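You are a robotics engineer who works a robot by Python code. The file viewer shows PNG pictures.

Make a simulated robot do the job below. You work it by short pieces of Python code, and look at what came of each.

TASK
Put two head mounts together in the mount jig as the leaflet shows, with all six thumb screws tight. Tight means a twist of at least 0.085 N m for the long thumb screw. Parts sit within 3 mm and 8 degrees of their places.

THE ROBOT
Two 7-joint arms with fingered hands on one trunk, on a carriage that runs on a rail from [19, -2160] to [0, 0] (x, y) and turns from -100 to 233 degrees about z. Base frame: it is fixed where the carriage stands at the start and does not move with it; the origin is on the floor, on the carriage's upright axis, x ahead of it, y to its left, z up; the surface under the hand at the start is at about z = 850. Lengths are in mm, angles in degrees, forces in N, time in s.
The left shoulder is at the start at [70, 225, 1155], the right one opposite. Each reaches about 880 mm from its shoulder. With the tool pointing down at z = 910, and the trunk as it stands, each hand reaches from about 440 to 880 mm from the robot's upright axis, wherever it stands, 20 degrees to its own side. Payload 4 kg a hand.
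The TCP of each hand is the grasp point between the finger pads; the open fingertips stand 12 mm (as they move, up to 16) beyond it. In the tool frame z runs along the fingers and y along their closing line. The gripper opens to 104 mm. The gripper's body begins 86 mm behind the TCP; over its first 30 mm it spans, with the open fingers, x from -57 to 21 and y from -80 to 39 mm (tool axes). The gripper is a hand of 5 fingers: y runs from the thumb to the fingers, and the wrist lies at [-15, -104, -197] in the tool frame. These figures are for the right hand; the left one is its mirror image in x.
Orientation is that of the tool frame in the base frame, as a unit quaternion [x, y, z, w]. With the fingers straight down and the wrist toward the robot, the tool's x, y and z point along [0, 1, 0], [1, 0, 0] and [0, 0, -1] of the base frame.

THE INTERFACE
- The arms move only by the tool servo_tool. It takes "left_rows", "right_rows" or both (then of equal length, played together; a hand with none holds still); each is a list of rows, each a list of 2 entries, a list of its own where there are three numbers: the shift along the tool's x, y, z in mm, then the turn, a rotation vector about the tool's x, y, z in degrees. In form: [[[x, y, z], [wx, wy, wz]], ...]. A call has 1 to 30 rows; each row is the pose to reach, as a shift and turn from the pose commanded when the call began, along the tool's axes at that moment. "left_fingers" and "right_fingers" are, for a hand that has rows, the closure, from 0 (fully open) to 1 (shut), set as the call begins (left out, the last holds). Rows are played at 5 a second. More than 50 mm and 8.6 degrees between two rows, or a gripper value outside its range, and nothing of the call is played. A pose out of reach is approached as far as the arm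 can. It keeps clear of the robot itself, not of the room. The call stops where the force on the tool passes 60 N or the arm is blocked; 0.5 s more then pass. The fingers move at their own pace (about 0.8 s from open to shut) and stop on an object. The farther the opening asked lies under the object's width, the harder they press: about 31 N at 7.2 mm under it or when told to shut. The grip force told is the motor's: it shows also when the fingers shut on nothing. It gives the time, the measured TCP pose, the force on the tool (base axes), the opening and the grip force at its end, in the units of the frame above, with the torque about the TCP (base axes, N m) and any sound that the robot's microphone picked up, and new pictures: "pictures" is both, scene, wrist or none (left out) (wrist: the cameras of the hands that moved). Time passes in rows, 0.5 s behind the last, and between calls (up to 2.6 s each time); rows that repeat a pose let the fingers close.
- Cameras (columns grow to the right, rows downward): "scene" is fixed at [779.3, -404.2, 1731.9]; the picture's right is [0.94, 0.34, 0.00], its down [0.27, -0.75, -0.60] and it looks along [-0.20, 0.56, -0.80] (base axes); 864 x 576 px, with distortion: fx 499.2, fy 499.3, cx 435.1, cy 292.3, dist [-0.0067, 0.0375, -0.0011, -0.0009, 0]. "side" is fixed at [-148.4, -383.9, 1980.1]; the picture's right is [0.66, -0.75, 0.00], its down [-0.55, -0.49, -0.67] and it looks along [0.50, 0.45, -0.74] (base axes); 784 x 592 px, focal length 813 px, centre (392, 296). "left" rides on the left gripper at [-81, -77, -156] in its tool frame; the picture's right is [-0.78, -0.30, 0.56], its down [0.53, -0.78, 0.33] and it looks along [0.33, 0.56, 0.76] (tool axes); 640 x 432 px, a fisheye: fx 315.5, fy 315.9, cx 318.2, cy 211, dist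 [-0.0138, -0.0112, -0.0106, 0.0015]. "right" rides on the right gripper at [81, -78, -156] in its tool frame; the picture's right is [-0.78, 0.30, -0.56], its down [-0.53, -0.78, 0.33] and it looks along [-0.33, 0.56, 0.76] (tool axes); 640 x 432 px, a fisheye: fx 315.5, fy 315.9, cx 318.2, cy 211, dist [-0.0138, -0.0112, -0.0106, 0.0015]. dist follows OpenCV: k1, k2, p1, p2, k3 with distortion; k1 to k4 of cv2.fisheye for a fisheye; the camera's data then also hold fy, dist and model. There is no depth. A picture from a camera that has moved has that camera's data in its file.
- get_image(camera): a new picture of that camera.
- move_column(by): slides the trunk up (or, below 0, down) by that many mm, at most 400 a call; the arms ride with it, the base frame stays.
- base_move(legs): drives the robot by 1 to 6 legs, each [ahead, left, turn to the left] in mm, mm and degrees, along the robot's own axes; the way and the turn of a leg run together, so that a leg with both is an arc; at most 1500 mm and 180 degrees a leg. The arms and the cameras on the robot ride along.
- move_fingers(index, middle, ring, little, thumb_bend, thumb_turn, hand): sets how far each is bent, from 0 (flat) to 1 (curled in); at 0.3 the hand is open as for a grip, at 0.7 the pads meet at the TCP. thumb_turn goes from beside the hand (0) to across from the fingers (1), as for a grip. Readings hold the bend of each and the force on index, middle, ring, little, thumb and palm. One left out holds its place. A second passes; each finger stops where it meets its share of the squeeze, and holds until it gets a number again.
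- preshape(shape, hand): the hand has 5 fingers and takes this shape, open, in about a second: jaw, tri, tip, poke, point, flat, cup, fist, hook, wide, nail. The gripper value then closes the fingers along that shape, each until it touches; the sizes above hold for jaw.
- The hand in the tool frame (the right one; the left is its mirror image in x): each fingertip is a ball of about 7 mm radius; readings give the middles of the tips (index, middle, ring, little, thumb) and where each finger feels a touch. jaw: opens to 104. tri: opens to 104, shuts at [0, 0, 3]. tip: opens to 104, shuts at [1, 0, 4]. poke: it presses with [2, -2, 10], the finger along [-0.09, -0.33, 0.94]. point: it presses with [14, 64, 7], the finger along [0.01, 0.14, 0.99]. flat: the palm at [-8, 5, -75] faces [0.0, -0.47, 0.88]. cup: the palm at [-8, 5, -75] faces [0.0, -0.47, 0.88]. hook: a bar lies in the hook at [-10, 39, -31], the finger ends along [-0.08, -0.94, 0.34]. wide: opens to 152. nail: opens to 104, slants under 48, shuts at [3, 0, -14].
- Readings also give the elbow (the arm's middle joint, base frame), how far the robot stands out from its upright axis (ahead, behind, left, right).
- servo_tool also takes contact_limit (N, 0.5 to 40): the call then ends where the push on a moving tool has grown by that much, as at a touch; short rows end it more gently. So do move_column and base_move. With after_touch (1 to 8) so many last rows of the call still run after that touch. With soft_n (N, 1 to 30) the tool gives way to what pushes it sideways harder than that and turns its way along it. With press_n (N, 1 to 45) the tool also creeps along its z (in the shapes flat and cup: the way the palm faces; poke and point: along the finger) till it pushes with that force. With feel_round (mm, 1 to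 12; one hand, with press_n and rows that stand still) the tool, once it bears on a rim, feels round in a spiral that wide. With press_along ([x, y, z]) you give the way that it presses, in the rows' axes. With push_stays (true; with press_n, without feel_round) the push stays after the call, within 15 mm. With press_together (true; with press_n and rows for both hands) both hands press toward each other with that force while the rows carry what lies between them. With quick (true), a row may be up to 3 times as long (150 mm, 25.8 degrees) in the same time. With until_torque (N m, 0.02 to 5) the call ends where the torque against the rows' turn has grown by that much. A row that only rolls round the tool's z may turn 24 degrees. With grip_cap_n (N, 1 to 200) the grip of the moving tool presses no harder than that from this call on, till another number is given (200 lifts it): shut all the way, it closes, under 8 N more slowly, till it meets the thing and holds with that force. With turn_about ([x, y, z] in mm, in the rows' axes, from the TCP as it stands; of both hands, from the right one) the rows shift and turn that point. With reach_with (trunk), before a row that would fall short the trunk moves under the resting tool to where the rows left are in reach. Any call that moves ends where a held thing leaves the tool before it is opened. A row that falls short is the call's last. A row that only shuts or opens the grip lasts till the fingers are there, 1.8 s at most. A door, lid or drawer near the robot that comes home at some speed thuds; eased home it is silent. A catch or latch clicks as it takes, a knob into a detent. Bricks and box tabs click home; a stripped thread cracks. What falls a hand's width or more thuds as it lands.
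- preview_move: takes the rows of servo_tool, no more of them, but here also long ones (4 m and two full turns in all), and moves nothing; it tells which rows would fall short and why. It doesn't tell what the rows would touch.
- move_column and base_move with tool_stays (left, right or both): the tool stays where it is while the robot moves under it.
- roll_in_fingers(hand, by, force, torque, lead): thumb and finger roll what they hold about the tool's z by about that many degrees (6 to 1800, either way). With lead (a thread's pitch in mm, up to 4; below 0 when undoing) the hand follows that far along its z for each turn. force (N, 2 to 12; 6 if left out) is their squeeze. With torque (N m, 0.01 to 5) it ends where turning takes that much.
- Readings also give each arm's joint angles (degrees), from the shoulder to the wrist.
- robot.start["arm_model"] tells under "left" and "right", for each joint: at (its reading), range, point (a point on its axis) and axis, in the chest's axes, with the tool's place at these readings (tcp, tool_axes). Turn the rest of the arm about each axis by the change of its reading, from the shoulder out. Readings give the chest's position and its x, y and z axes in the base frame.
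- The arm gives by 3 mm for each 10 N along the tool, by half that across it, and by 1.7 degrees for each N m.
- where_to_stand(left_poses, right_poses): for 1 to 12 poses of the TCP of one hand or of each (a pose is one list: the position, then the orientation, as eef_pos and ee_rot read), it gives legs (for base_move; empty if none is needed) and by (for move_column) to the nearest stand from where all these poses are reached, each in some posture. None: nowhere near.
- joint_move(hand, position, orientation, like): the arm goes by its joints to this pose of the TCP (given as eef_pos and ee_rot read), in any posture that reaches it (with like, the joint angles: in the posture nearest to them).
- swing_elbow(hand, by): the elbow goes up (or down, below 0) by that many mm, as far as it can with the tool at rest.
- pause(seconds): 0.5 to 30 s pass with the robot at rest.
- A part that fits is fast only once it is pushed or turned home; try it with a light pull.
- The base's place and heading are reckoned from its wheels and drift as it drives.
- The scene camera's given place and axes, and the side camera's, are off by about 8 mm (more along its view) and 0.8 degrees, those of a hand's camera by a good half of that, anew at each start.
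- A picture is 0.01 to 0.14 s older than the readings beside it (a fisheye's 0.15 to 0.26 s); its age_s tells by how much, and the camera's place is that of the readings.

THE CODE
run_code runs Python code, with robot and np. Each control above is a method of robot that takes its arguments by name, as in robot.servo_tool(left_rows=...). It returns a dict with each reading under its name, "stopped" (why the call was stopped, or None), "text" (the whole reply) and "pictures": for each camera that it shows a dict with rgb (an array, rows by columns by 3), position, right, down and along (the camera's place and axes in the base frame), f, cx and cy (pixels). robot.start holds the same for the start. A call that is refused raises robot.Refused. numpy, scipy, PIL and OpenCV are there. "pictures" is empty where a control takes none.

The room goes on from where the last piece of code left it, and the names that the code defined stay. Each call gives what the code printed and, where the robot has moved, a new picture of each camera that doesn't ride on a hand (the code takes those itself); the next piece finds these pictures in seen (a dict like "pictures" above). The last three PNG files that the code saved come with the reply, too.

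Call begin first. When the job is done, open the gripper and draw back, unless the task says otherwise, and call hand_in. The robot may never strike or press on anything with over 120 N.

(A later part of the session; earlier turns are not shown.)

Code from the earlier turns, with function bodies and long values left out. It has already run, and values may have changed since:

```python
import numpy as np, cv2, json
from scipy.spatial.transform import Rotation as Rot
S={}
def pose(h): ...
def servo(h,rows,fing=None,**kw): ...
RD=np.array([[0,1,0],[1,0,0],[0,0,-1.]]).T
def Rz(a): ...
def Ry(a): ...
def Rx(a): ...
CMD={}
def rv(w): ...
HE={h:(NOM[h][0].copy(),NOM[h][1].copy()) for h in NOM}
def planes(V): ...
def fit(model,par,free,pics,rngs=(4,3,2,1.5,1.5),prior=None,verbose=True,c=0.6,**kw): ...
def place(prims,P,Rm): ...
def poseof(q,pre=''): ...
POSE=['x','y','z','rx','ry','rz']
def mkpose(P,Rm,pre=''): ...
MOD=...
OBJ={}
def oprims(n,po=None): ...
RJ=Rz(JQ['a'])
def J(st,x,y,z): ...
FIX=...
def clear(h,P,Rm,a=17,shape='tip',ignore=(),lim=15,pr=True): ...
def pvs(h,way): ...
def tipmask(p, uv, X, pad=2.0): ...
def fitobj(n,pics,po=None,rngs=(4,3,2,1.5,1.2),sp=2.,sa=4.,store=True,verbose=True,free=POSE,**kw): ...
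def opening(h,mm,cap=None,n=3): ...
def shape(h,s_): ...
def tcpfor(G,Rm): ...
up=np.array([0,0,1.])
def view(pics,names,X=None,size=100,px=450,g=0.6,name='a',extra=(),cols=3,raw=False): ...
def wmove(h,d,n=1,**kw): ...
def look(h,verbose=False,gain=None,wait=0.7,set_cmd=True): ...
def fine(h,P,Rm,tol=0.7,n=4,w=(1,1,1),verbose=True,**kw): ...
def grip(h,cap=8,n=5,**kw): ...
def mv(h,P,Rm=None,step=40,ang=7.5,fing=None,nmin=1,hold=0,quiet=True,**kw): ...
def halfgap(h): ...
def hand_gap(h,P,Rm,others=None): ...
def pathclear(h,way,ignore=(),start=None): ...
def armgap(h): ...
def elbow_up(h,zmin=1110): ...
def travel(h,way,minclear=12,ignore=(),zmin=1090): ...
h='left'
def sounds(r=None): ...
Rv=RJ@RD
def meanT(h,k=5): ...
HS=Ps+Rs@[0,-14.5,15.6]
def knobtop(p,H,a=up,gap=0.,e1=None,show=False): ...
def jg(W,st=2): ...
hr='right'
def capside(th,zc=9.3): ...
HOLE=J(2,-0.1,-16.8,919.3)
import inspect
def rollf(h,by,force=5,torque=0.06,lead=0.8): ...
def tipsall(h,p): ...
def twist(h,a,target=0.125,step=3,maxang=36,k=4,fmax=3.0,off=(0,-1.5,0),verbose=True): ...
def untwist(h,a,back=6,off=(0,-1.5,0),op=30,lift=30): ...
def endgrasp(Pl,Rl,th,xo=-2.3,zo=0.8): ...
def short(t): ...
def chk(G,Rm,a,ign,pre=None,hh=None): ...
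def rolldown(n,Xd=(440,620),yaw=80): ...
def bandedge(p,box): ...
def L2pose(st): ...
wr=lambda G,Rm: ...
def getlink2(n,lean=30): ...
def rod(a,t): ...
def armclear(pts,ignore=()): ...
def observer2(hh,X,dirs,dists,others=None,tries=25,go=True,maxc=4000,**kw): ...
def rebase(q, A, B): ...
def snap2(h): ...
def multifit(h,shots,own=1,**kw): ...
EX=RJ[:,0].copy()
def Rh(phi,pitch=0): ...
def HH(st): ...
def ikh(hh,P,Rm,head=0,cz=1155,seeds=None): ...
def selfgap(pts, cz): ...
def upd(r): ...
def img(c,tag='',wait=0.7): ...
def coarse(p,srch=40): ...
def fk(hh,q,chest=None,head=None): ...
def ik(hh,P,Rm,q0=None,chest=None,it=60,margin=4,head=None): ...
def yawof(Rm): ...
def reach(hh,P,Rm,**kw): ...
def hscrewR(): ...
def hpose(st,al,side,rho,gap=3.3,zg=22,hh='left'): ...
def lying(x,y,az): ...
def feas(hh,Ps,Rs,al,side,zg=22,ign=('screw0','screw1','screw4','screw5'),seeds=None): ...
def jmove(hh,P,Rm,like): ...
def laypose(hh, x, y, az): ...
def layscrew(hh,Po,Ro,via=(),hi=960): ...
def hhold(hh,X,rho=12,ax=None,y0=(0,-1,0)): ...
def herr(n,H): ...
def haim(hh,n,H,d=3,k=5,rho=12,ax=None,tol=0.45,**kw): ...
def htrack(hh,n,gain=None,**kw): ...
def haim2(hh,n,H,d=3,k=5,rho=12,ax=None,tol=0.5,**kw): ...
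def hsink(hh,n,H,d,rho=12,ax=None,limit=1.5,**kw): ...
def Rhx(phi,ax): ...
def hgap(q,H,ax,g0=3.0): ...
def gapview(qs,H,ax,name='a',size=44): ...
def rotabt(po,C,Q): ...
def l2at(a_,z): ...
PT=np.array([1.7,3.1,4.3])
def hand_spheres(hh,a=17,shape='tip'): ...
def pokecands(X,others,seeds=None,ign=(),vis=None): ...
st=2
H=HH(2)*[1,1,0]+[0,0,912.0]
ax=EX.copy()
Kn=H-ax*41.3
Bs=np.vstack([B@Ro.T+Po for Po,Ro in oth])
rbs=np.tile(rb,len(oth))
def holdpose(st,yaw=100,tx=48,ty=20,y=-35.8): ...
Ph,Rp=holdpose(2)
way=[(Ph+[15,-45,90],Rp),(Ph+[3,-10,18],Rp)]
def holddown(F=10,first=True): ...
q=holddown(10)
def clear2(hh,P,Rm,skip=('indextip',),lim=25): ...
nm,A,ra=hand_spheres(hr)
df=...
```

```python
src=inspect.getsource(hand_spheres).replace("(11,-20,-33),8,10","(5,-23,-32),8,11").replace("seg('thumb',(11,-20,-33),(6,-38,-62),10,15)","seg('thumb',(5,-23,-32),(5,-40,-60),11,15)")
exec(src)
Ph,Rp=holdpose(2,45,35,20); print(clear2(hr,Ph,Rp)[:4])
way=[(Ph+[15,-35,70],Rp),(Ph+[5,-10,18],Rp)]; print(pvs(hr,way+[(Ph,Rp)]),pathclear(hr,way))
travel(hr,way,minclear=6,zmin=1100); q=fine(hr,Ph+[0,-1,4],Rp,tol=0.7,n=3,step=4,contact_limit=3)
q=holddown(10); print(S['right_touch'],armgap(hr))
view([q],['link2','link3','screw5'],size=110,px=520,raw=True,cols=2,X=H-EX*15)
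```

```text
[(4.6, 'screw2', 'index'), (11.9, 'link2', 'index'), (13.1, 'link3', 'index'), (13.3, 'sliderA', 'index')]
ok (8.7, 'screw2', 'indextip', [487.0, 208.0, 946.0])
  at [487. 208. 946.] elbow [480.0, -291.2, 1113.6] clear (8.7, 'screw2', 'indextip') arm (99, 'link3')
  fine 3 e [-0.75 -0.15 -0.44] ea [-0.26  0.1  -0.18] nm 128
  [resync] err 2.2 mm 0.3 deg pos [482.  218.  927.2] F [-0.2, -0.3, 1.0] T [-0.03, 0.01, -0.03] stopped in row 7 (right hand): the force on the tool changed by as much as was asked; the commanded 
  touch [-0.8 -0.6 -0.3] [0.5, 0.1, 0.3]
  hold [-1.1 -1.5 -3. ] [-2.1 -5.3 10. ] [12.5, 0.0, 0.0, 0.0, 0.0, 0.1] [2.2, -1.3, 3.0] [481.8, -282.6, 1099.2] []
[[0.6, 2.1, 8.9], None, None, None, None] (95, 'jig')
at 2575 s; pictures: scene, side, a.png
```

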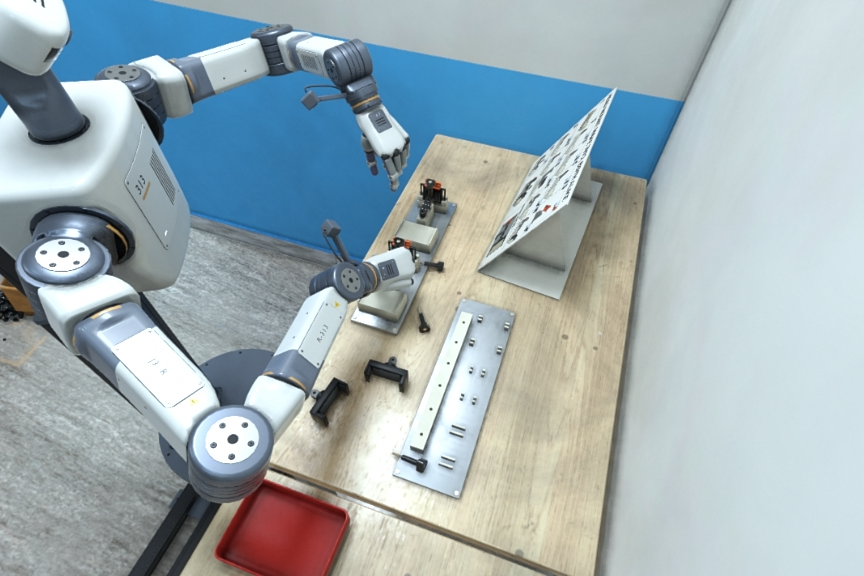

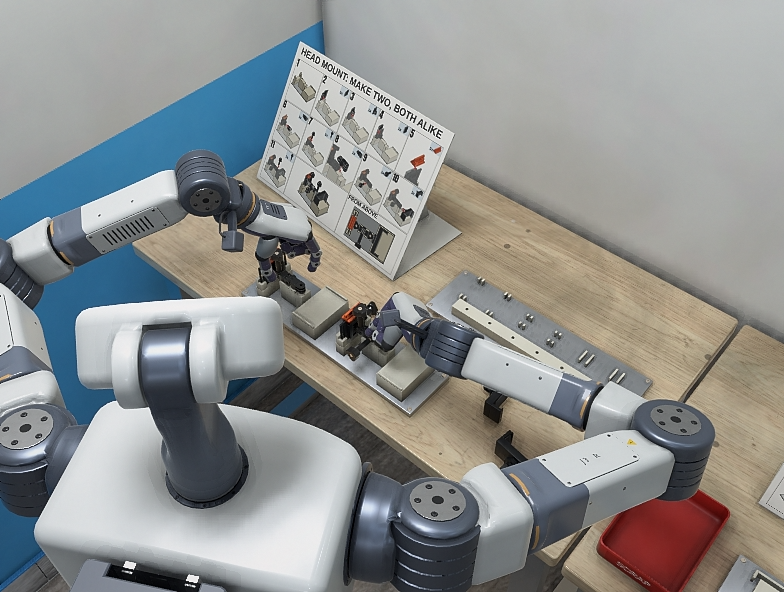

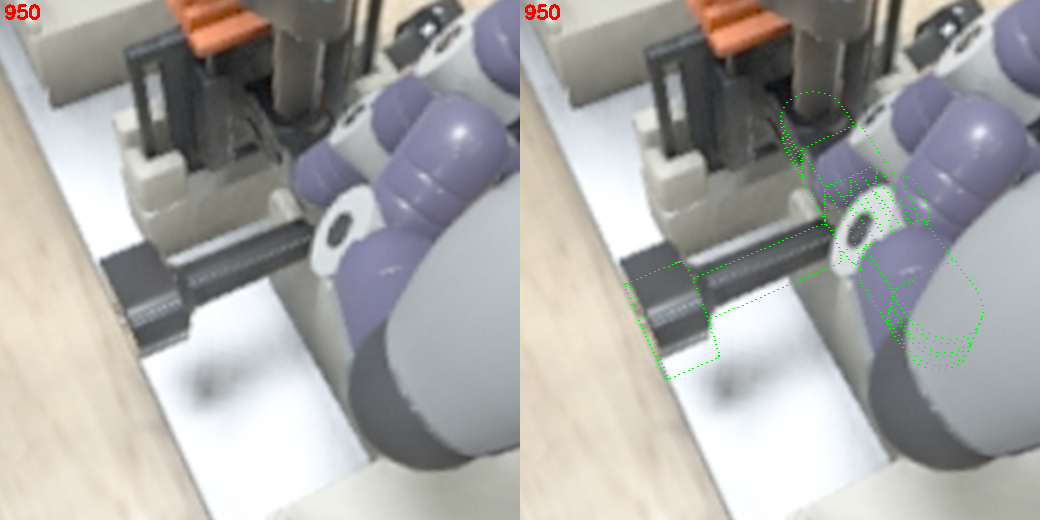

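```python
def relieve(F=10,k=3,gain=0.35):
    for i in range(k):
        T,Fm=meanT(hr,3); 
        if np.linalg.norm(Fm[:2])<1.5: break
        d=np.clip(np.r_[Fm[:2],0]*gain,-2,2); Rm=CMD[hr][1]; dt=Rm.T@d
        r=servo(hr,[[(dt*min(1,(j+1)/3)).tolist(),[0,0,0]] for j in range(7)],press_n=F,press_along=(Rm.T@-up).tolist(),push_stays=True); q=look(hr,gain=1)
        print('  relieve',np.round(Fm,1),'->',np.round(q['Pt']-Ph,1),S['right_fingertips'][0])
    T,Fm=meanT(hr,3); q=look(hr,gain=1); print('  now',np.round(Fm,1),'tip',jg(q['Pt']+q['Rt']@np.array(S['right_fingertips'][0]),st)); return q
q=relieve(10)
view([q],['link2','link3','screw5'],size=110,px=520,raw=True,cols=2,X=H-EX*15)
```

```text
relieve [-3.  -6.9 11. ] -> [-3.  -3.3 -2.3] [1.7, 1.5, 2.8]
  relieve [-1.  -2.6  9.4] -> [-3.  -3.5 -3.2] [1.9, 0.2, 2.5]
  relieve [-1.8 -2.   9.8] -> [-1.6 -2.7 -3.6] [2.4, -1.9, 2.1]
  now [4.2 2.8 9.4] tip [ -7.  -43.6 924.6]
at 2590 s; pictures: scene, side, a.png
```

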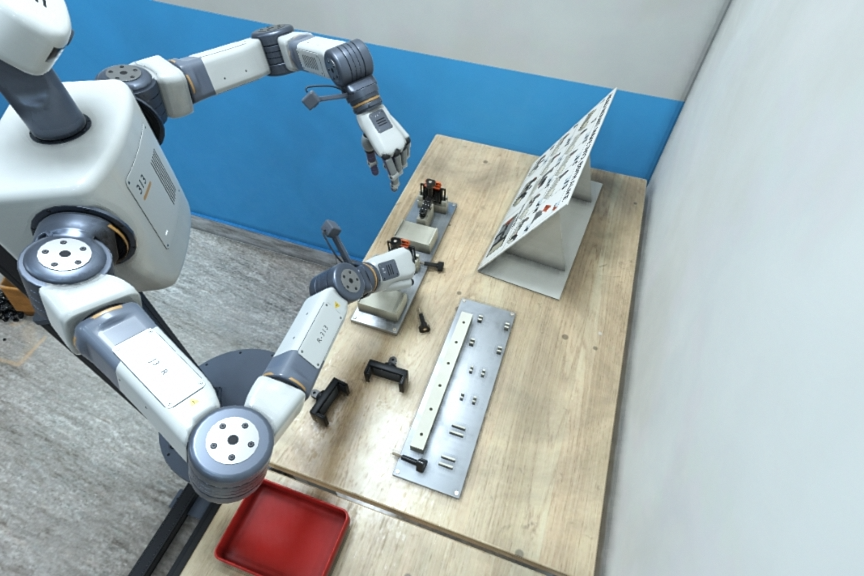

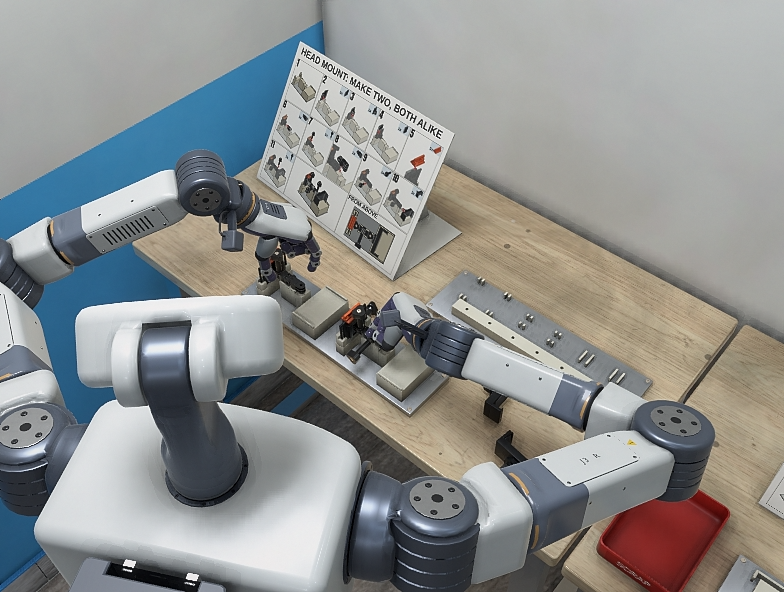

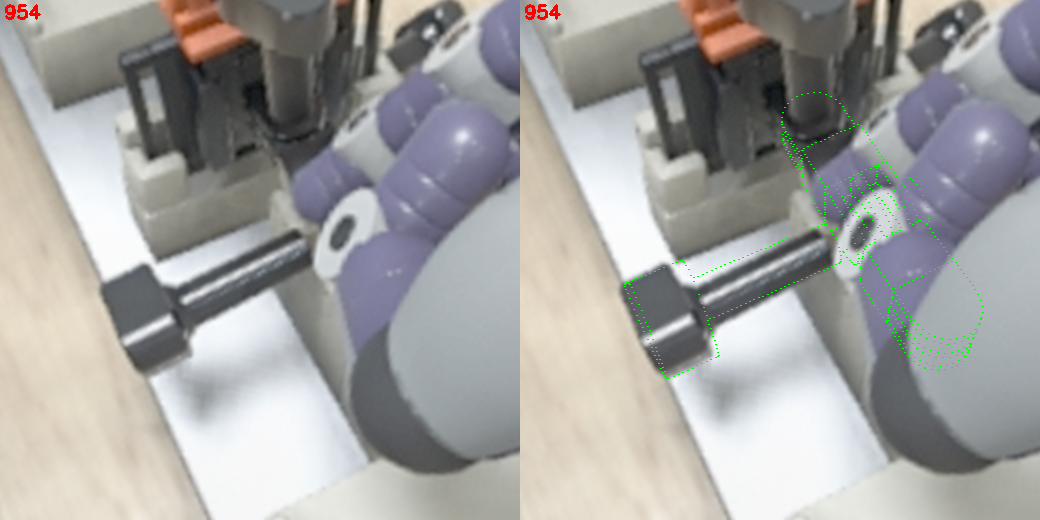

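```python
r=wmove(hr,[1,-1,8],3); print(S['right_wrist_force'],sounds(r)); wmove(hr,[10,-22,45],3); q=look(hr,gain=1)
def holdpose(st,yaw=90,ty=0):
    sn='screw3' if st==1 else 'screw2'; X=OBJ[sn][0]+OBJ[sn][1][:,2]*43.2+[0,0,7]; R0_=Rz(yaw)@RD; d=R0_@np.array([-0.06,-0.33,0.94]); Q=Rot.align_vectors([Ry(ty)@-up],[d])[0].as_matrix(); Rm=Q@R0_
    return X-Rm@PT,Rm
nm,A,ra=hand_spheres(hr)
for yaw in (60,75,90,105,120):
    P,Rm=holdpose(2,yaw); W=A@Rm.T+P; g=(np.linalg.norm(W[:,None]-Bs[None],axis=2)-ra[:,None]-rbs[None]).min(); ok,qq,pts=reach(hr,P,Rm); P1,R1=holdpose(1,yaw)
    print(yaw,'gap %.0f'%g,clear2(hr,P,Rm)[:2],'cam',np.round(P+Rm@HE[hr][0]-H),ok,np.round(qq),np.round(pts[5]),'st1',reach(hr,P1,R1)[0])
view([q],['link2','link3','screw5','screw2'],size=120,px=520,raw=True,cols=2,X=H-EX*15+[0,10,10])
```

```text
[-0.4, -0.5, 1.4] []
60 gap 46 [(16.2, 'screw2', 'index')] cam [-117.  -51.  182.] True [ 90.  44. -96. 123.  37. -51.  70.] [ 422.   81. 1123.] st1 True
75 gap 48 [(16.2, 'screw2', 'index')] cam [-92. -80. 182.] True [  96.   47. -103.  118.   53.  -32.   49.] [ 466.   71. 1123.] st1 True
90 gap 48 [(16.2, 'screw2', 'index')] cam [ -61. -102.  182.] True [ 109.   43. -120.  110.  104.  -13.   -2.] [ 510.   73. 1123.] st1 True
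105 gap 48 [(16.2, 'screw2', 'index')] cam [ -26. -116.  182.] True [ 122.   30. -142.  100.   23.   25.   81.] [ 553.   86. 1123.] st1 True
120 gap 48 [(16.2, 'screw2', 'index')] cam [  12. -119.  182.] True [ 114.   30. -133.   89.    3.   42.   89.] [ 590.  109. 1123.] st1 True
at 2593 s; pictures: scene, side, a.png
```

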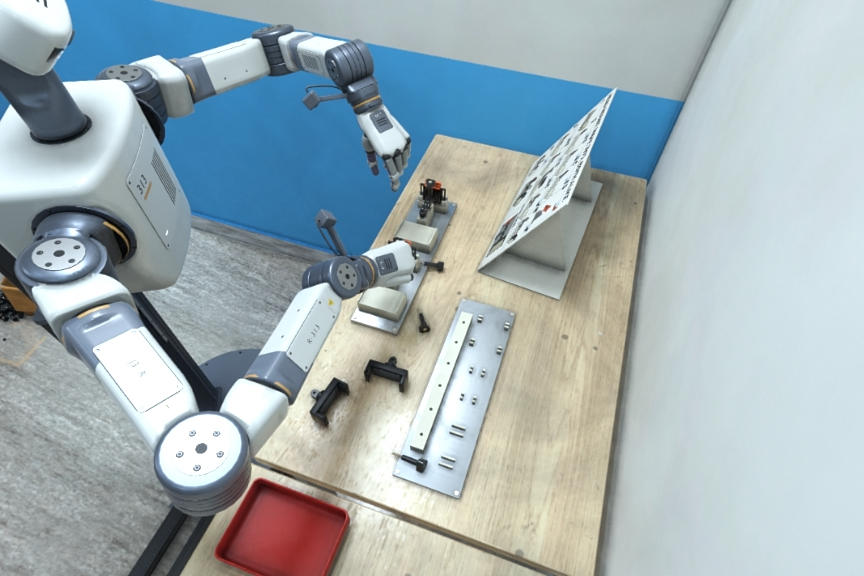

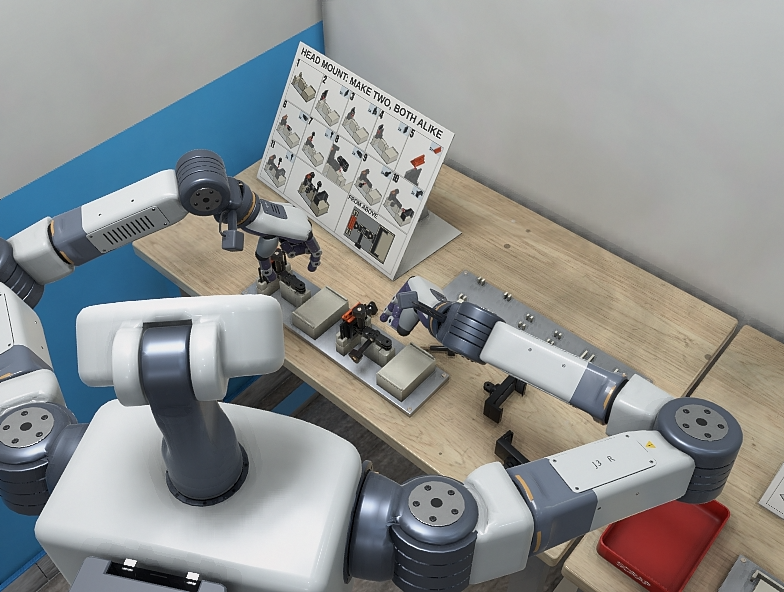

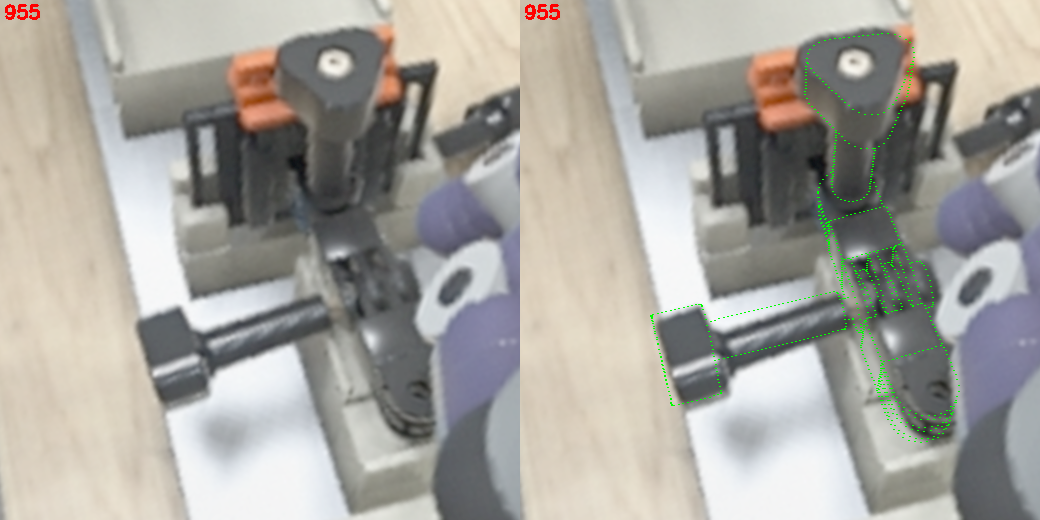

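```python
Ph,Rp=holdpose(2,72)
travel(hr,[(CMD[hr][0]+[0,0,35],CMD[hr][1]),(Ph+[0,-5,30],Rp)],minclear=6,zmin=1100); q=look(hr,gain=1)
Kt,_=knobtop(q,HOLE,gap=0.2); OBJ['screw2']=(OBJ['screw2'][0]+(Kt-(OBJ['screw2'][0]+43.2*OBJ['screw2'][1][:,2]))*[1,1,0],OBJ['screw2'][1]); Ph,Rp=holdpose(2,72)
q=fine(hr,Ph+[0,0,4],Rp,tol=0.7,n=3,step=6,contact_limit=3)
q=holddown(7); upd(robot.pause(seconds=4)); T,Fm=meanT(hr,3); q=look(hr,gain=1); print(np.round(Fm,1),S['right_fingertips'][0],S['right_touch'],'tip',jg(q['Pt']+q['Rt']@np.array(S['right_fingertips'][0]),st),armgap(hr))
view([q],['link2','link3','screw5'],size=120,px=520,raw=True,cols=2,X=H-EX*15+[0,10,10])
```

```text
at [ 483.  231. 1003.] elbow [500.7, -247.7, 1197.9] clear (29.8, 'screw2', 'indextip') arm (139, 'screw2')
  knobtop centre [-1.6  0.4] lobe 27.0 r0 10.2 sc 0.124
  fine 1 e [0.06 0.16 0.27] ea [-0.1  -0.2  -0.16] nm 143
  touch [ 0.9 -0.4 -0.7] [0.2, -0.3, 1.9]
  hold [ 1.3  0.5 -0.8] [0.5 0.8 6.4] [6.6, 0.1, 0.0, 0.0, 0.1, 0.1] [4.4, -7.2, -0.6] [503.5, -239.5, 1174.4] []
[-1.4 -3.   7. ] [1.4, 2.2, 5.0] [[3.1, 4.6, 11.2], None, None, None, None] tip [ -2.8 -17.9 967.9] (108, 'screw2')
at 2611 s; pictures: scene, side, a.png
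```

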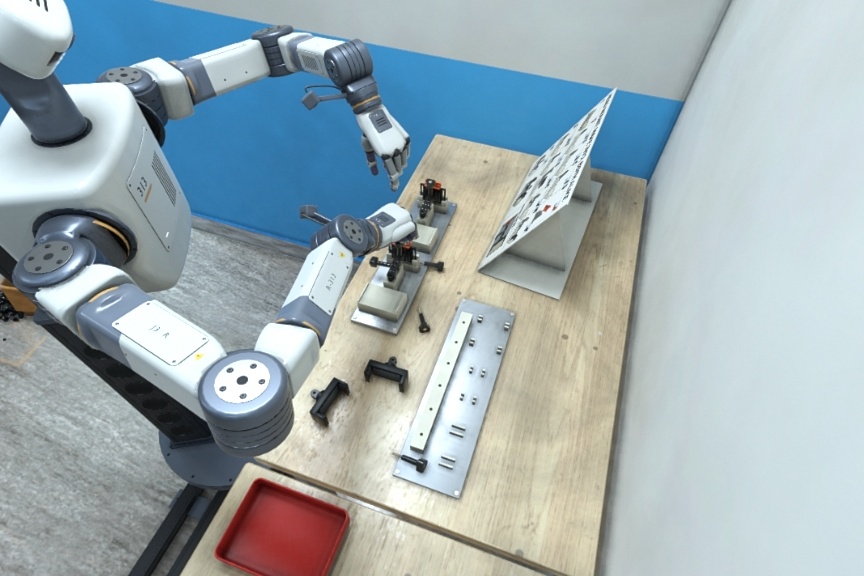

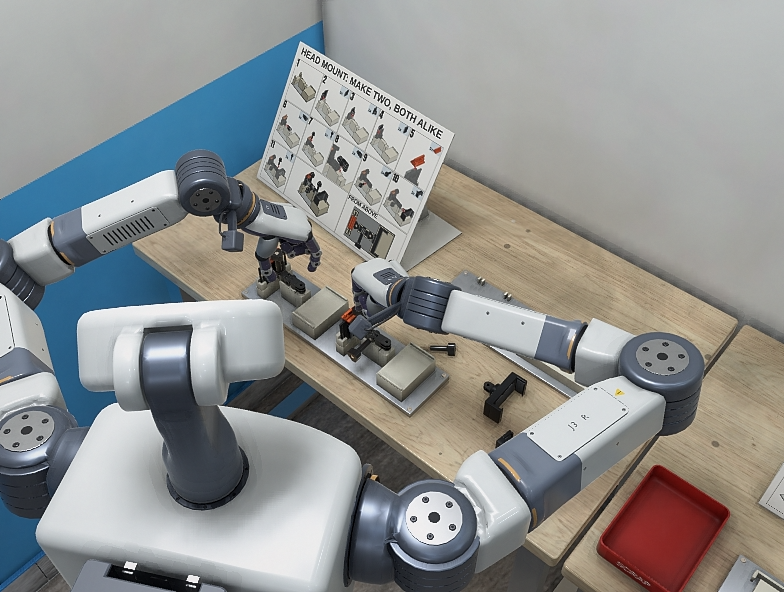

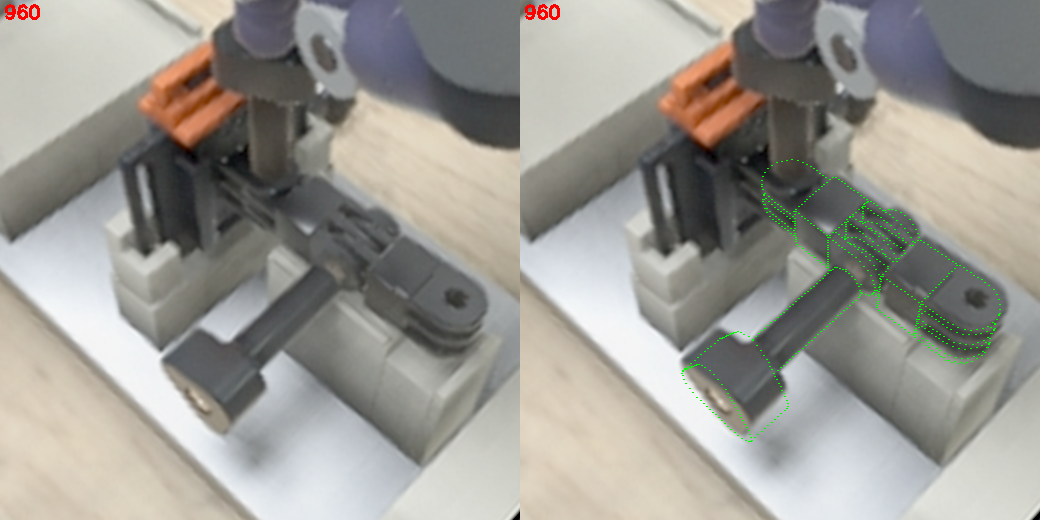

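```python
for i in range(10):
    upd(robot.pause(seconds=1)); print(S['right_mean force'],S['right_fingertips'][0],S['right_eef_pos'],S['right_bend'][0])
```

```text
[-0.83, -1.17, 6.04] [1.4, 2.2, 5.0] [481.4, 237.2, 971.7] 0.7
[-0.96, -1.53, 7.73] [1.8, 2.9, 4.2] [481.3, 237.2, 972.2] 0.7
[-0.16, -0.94, 6.83] [2.1, 1.3, 2.4] [481.9, 237.5, 972.1] 0.71
[0.26, -0.46, 6.44] [1.7, -0.9, 2.8] [482.0, 238.4, 972.5] 0.71
[0.49, 1.5, 6.83] [3.1, -4.8, 1.1] [480.4, 238.3, 972.5] 0.73
[0.7, 2.23, 6.79] [4.9, -7.0, -0.4] [480.4, 238.2, 972.3] 0.74
[0.44, 1.21, 6.89] [3.4, -5.3, 0.7] [481.5, 237.8, 972.8] 0.73
[0.31, -0.02, 6.67] [3.4, -5.3, 0.7] [481.5, 237.9, 972.8] 0.73
[0.27, 0.4, 6.54] [3.4, -5.3, 0.7] [481.5, 238.0, 972.8] 0.73
[0.64, 0.9, 6.65] [2.8, -6.1, 0.1] [481.6, 238.2, 972.8] 0.73
at 2622 s; pictures: scene, side
```

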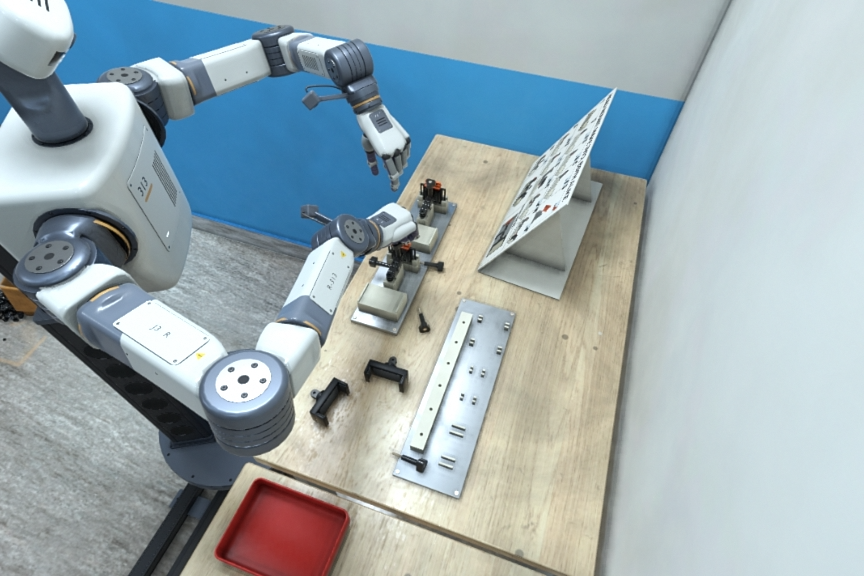

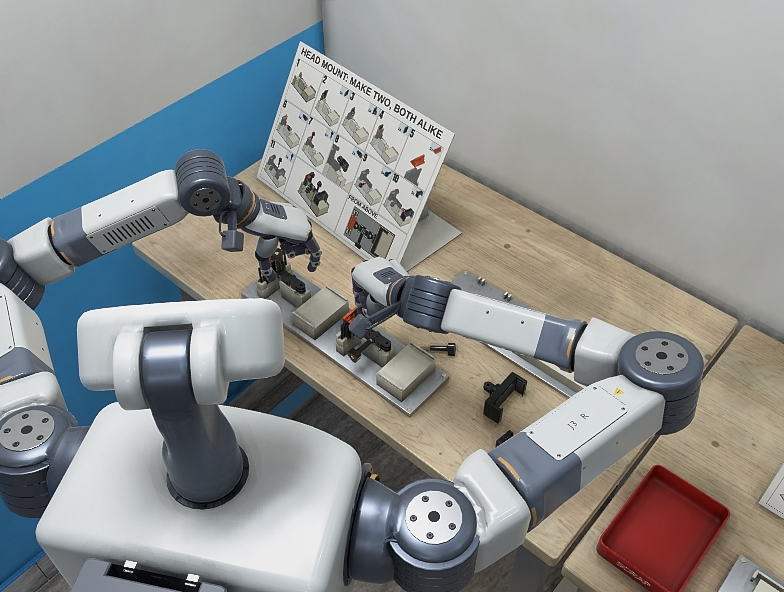

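```python
r=wmove(hr,[0,0,10],4); print(S['right_wrist_force'],sounds(r)); wmove(hr,[0,-5,35],3); shape(hr,'tri'); opening(hr,28); print(S['right_fingertips'])
Rt_=Rz(26)@Rv; Pk_=HOLE+[-1,0,44.0]; nm,A,ra=hand_spheres(hr,20); W=A@Rt_.T+Pk_; print((np.linalg.norm(W[:,None]-Bs[None],axis=2)-ra[:,None]-rbs[None]).min(),hand_gap(hr,Pk_+30*up,Rt_))
```

```text
[0.3, -0.2, -0.2] []
[[9.4, 20.9, 3.8], [-8.9, 20.7, 4.5], [-25.2, -6.8, -54.6], [-37.0, -8.2, -62.3], [0.5, -22.2, 2.8]]
25.451140420696845 22.04768060965377
at 2627 s; pictures: scene, side
```

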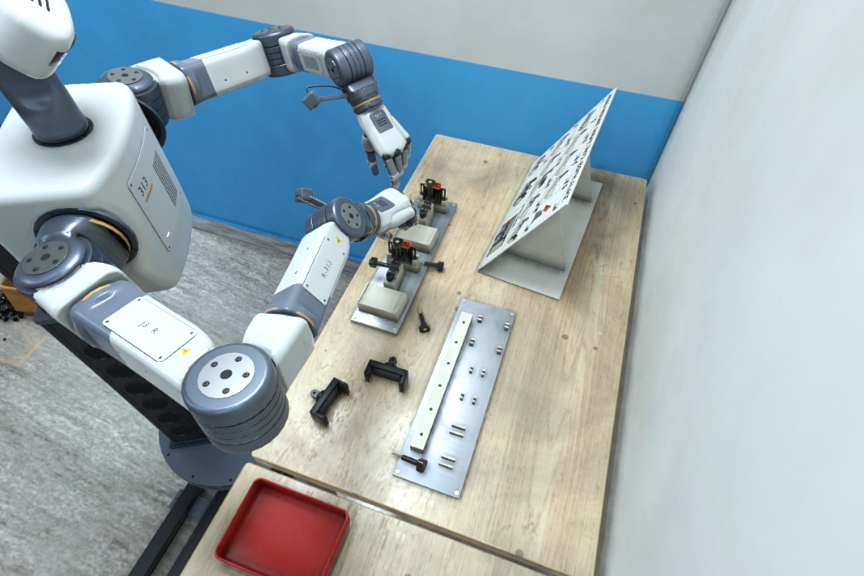

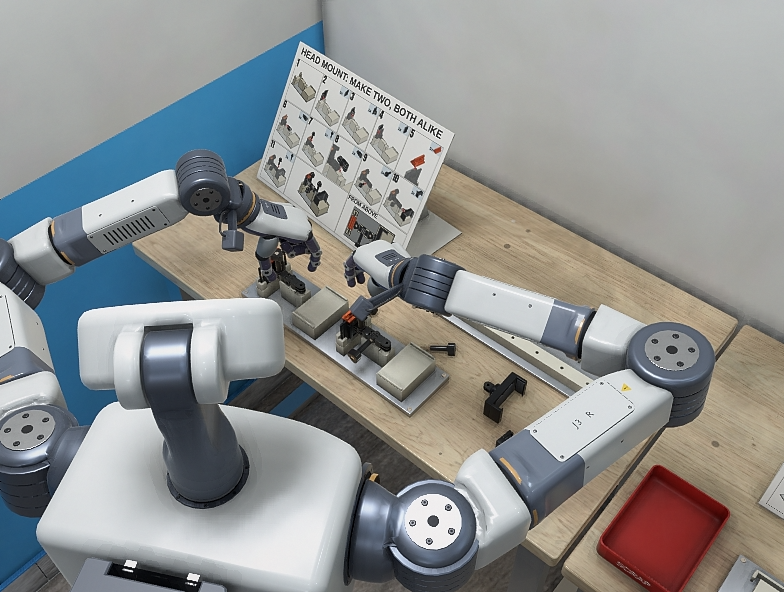

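```python
shape(h,'tri'); opening(h,30)
Rk=Rhx(-20,ax); Pk=tcpfor(Kn,Rk)
way=[(np.array([400,320,1010.]),Ry(-25)@Rz(-70)@RD),(np.array([385,250,960.]),Rhx(-45,ax)),(Pk-ax*30+[0,0,5],Rk),(Pk-ax*22,Rk)]
print(pvs(h,way+[(Pk,Rk),(Pk,Rhx(-70,ax)),(Pk,Rhx(-120,ax)),(Pk,Rhx(-60,ax)),(Pk,Rhx(10,ax))]),pathclear(h,way),[round(hand_gap(h,*w)) for w in way])
travel(h,way,minclear=5,zmin=1040); p=look(h,gain=1); q=look(hr,gain=1)
def hknob(pics,H,ax,n,gap=3.3):
    # fit the knob only (short cylinder of the sleeve and the lobes), screw pinned at the hole
    best=None; e1=-up-ax*(ax@-up); e1/=np.linalg.norm(e1); L=MOD['screw']()[1:]; c=np.array([0,0,37.5]); Lc=[V-c for V in L]
    for f in range(-120,0,20):
        x=rv(ax*f)@e1; Rm=np.stack([x,np.cross(-ax,x),-ax],1); P=H-ax*(gap+37.5)
        def m(q_,p=None): return place(Lc,*poseof(q_))
        q_=fit(m,mkpose(P,Rm),POSE,pics,rngs=(4,3,2,1.5,1.2),prior=dict(x=1.5,y=2,z=2,rx=15,ry=2,rz=2),verbose=False,sil=True,maskf=tipmask,ds=0.8,dark=150,occ=FIX['jig'])
        sc=q_['_n']/(q_['_med']+0.25)
        if best is None or sc>best[0]: best=(sc,q_)
    K,R2=poseof(best[1]); OBJ[n]=(K-R2@c,R2); x=R2[:,0]; f=np.degrees(np.arctan2(x@np.cross(ax,e1),x@e1)); f=(f+125)%120-125
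    print('  knob off',np.round(RJ.T@(K-H+ax*37.5),1),'phi %.0f'%f,'axis',np.round(np.degrees(RJ.T@R2[:,2])[1:],1),'n',best[1]['_n'],'med %.2f'%best[1]['_med']); return K,f
n='screw5'; K,f=hknob([p,q],H,ax,n)
view([p,q],[n],size=90,px=480,raw=True,cols=2,X=H-EX*25)
```

```text
ok (9.1, 'screw5', 'middletip', [408.0, 213.0, 912.0]) [58, 86, 83, 81]
  at [408. 213. 912.] elbow [86.3, 526.5, 1063.1] clear (9.1, 'screw5', 'middletip') arm (111, 'table')
  knob off [-2.8 -1.7 -3.3] phi -17 axis [-1.6 -1.3] n 275 med 0.19
at 2640 s; pictures: scene, side, a.png
```

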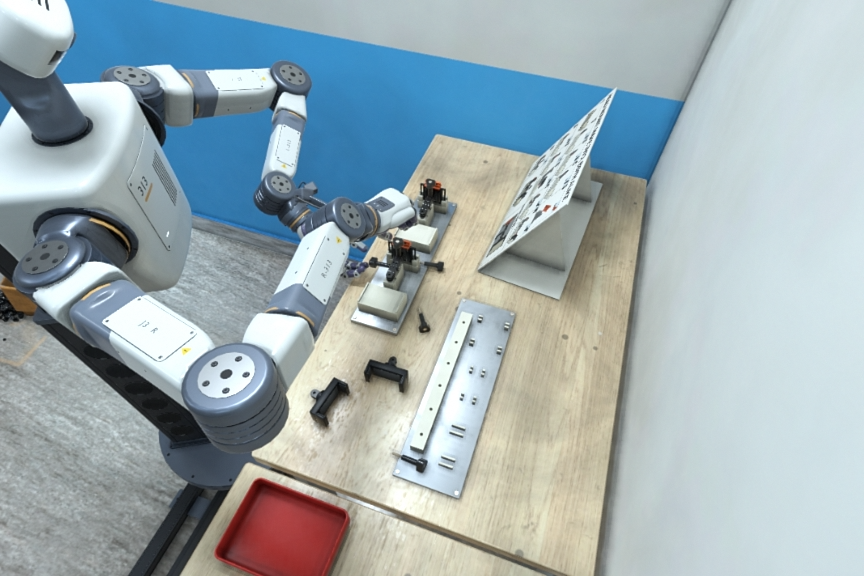

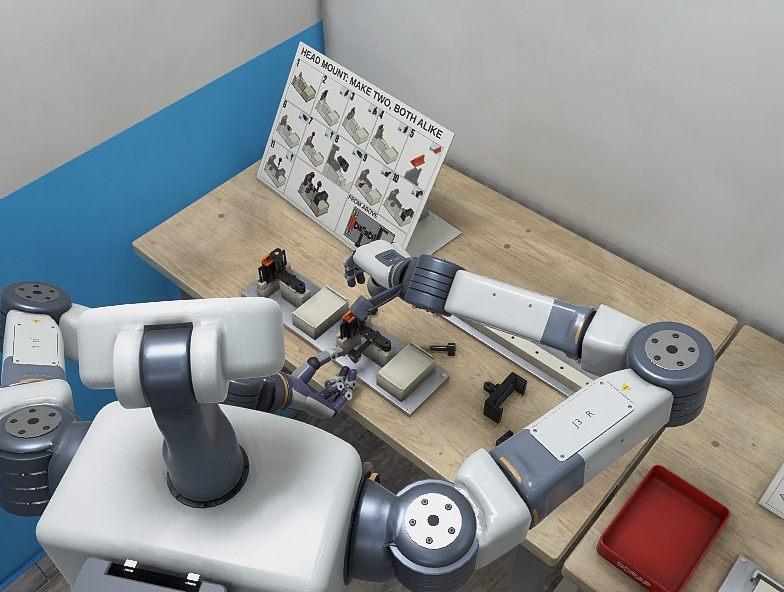

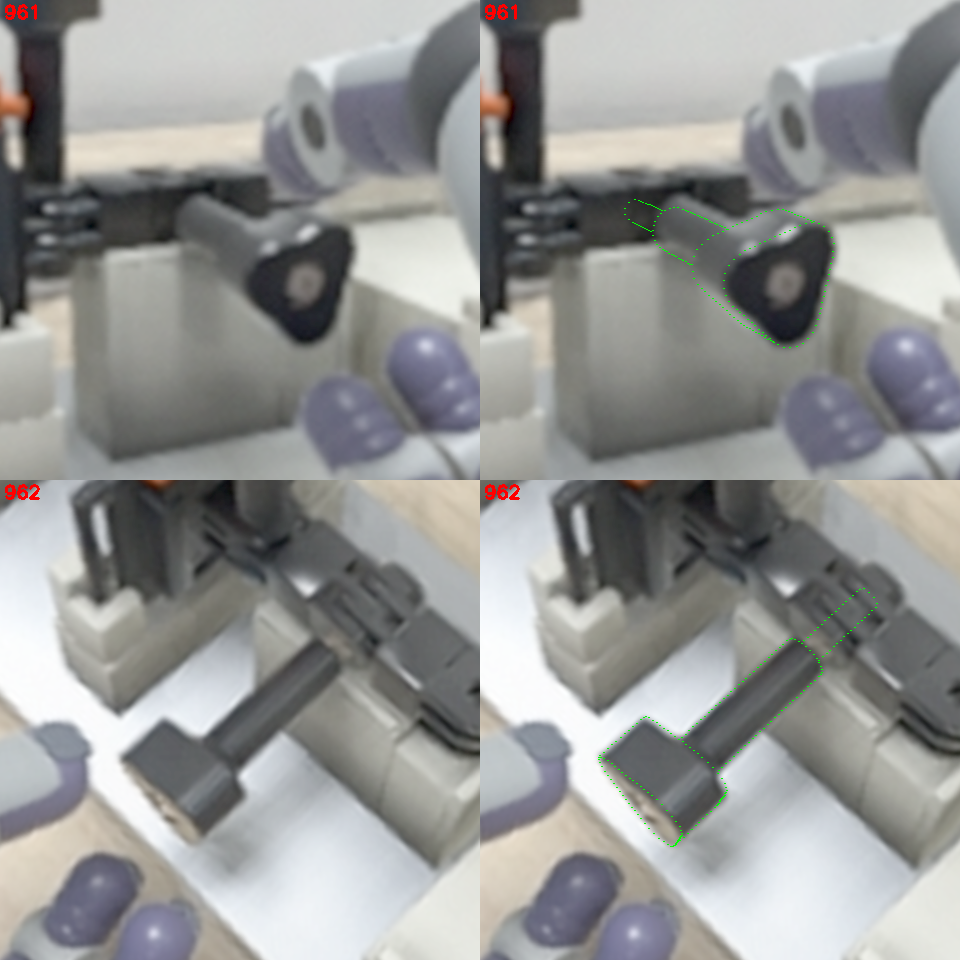

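```python
def stroke(hh,deg,adv=0.3,off=(0,-1.5,0),step=10,tq=0.08,lim=3.5,hold=1):
    P0,R0_=CMD[hh]; k=int(np.ceil(abs(deg)/step)); rows=[[[0,0,adv*(i+1)/k],[0,0,deg*(i+1)/k]] for i in range(k)]; rows+=[rows[-1]]*hold; kw=dict(turn_about=list(off))
    if tq: kw['until_torque']=tq
    if lim: kw['contact_limit']=lim
    r=servo(hh,rows,**kw); Q=rv(np.array([0,0,deg],float)); o=np.array(off,float)
    CMD[hh]=(P0+R0_@(o-Q@o+[0,0,adv]),R0_@Q); P1,R1=pose(hh); done=Rot.from_matrix(R0_.T@R1).as_rotvec(degrees=True)[2]
    if r['stopped'] or abs(done-deg)>3 or np.linalg.norm(P1-CMD[hh][0])>4: CMD[hh]=(P1,R1); print('  stop:',(r['stopped'] or 'short')[:110])
    return done,r
def phiof(Rm,ax):
    e1=-up-ax*(ax@-up); e1/=np.linalg.norm(e1); return np.degrees(np.arctan2(Rm[:,1]@np.cross(ax,e1),Rm[:,1]@e1))
def gpose(f,gap,dy=-0.7,dz=-1.0):
    Rm=Rhx(f,ax); C=H-ax*(gap+38.0)+[0,dy,dz]; return tcpfor(C,Rm)+Rm@[0,1.0,0],Rm
opening(h,34); P,Rm=gpose(f,3.0); p=fine(h,P-ax*9,Rm,tol=0.7,n=3,step=6); r=mv(h,P,Rm,step=2,contact_limit=2); p=look(h); print(p['Pt']-P)
grip(h,5,n=8); T,F=meanT(h,4); print(np.round(F,1),np.round(T,3),S[h+'_touch'],S[h+'_fingertips'])
d,r=stroke(h,25,adv=0.8,step=6); T,F=meanT(h,4); print(d,np.round(F,1),np.round(T,3),S[h+'_finger forces'])
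p=look(h,gain=1); q=look(hr,wait=0.5); print(phiof(p['Rt'],ax))
view([p,q],[],size=90,px=480,raw=True,cols=2,X=H-EX*22)
```

```text
fine 3 e [-0.39  0.44  0.76] ea [-0.1   0.07 -0.03] nm 56
[-0.549  1.086 -0.463]
  grip open 13.4 force 3.8 ff [1.9, 1.8, 0.0, 0.1, 3.0, 0.1] F [0.3, -0.8, 0.4] tips [-8.   6.3  3.7] [  0.  -17.6   2.3] None
[-0.1  0.1 -0.3] [ 0.008 -0.012 -0.008] [[-4.3, 2.9, 4.7], [6.7, 8.4, 3.3], None, None, [0.0, -12.0, 3.7]] [[-8.5, 6.0, 4.3], [8.4, 13.9, 2.6], [24.9, -6.2, -62.1], [36.1, -6.6, -67.1], [0.0, -17.6, 2.3]]
25.16453933122925 [-1.1  0.1  0.1] [-0.012 -0.025  0.028] [0.9, 2.8, 0.0, 0.0, 3.3, 0.1]
8.548317964120207
at 2656 s; pictures: scene, side, a.png
```

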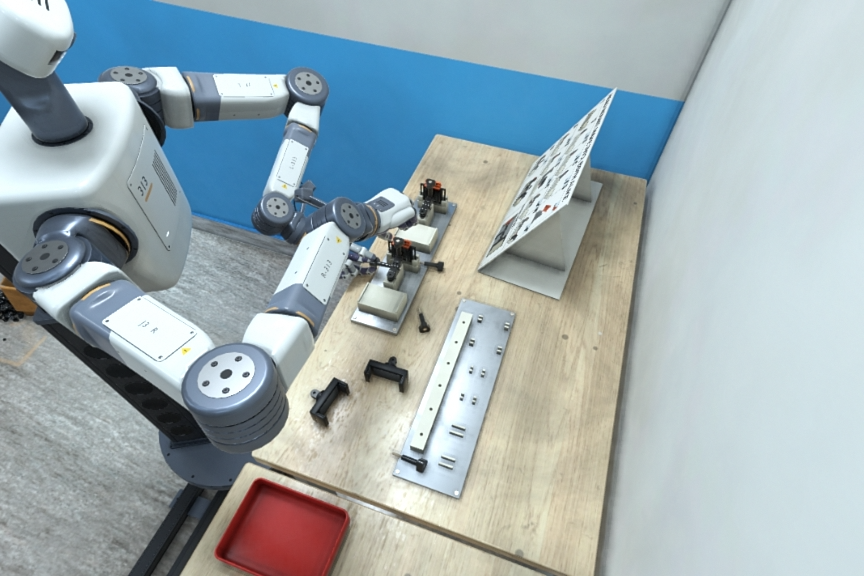

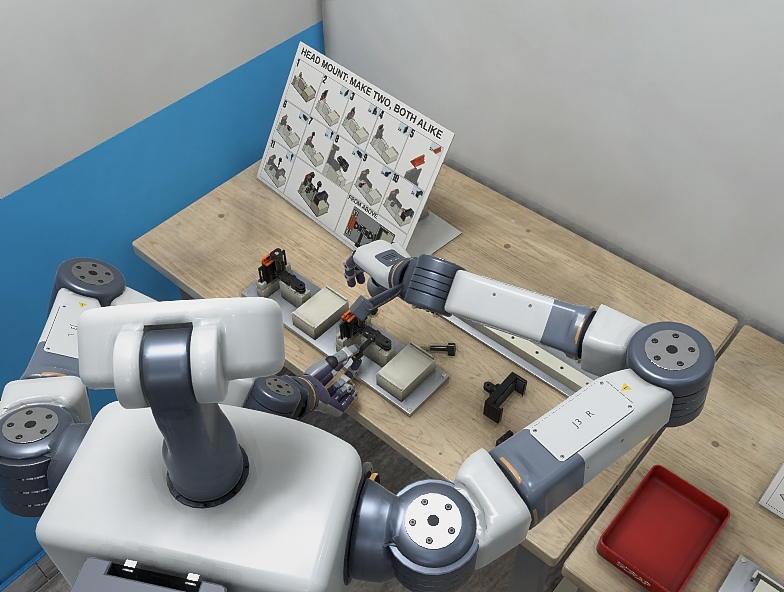

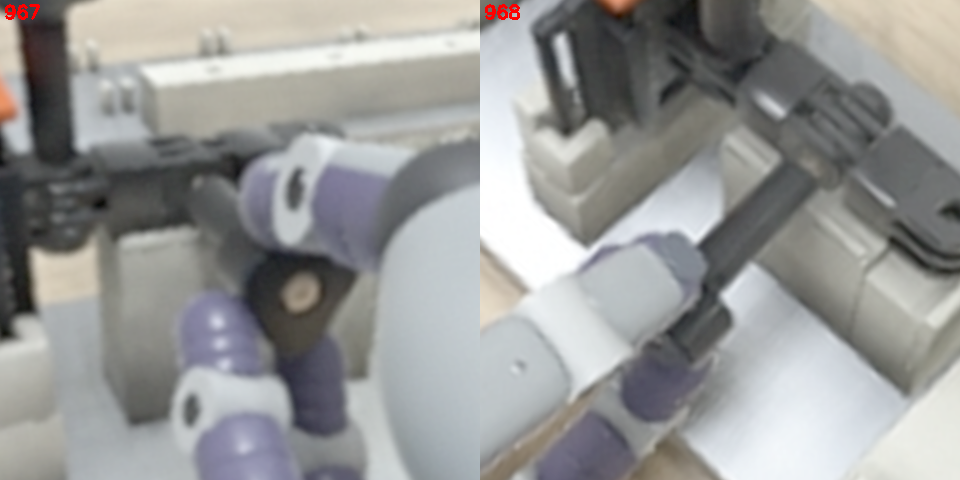

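```python
def linkstate(st,pics,verbose=False):
    a,b,s1=('link0','link1','screw3') if st==1 else ('link2','link3','screw2'); hs=[k for k in HS.values() if k]
    oc=FIX['jig']+oprims(s1)+sum([oprims(k) for k in hs],[])
    for i in range(2):
        fitobj(b,pics,sp=1,sa=2,occ=oc+oprims(a),verbose=verbose); fitobj(a,pics,sp=1,sa=2,occ=oc+oprims(b),verbose=verbose)
    for k,Q in((a,np.eye(3)),(b,Ry(-90))): print('  ',k,jg(OBJ[k][0],st),np.round(Rot.from_matrix(RJ.T@OBJ[k][1]@Q).as_euler('ZXY',degrees=True),1),jg(OBJ[k][0]+OBJ[k][1]@[0,-28,0],st))
HS={1:None,2:'screw5'}
linkstate(2,[p,q]); p0,q0=p,q
opening(h,S[h+'_opening']+6,n=3); opening(h,34,n=3); wmove(h,-ax*14,3); p=look(h,gain=1); q=look(hr,wait=0.5); linkstate(2,[p,q]); K,f=hknob([p,q],H,ax,n)
view([q0,q],['link2','link3',n],size=90,px=480,raw=True,cols=2,X=H-EX*15)
```

```text
link2 [  0.9 -17.3 912.7] [ 1.6  1.2 -2.1] [  1.7 -45.3 912.1]
   link3 [  1.3 -45.6 911.9] [ 2.5  0.7 -0.4] [  2.5 -73.5 911.6]
   link2 [ -0.  -16.8 912.6] [ 1.4  0.8 -0.8] [  0.6 -44.8 912.2]
   link3 [  0.4 -45.  912.2] [ 3.9  0.5 -0.4] [  2.3 -73.  912. ]
  knob off [-2.4 -1.7 -2.7] phi -116 axis [-3.1 -0.2] n 262 med 0.27
at 2661 s; pictures: scene, side, a.png
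```

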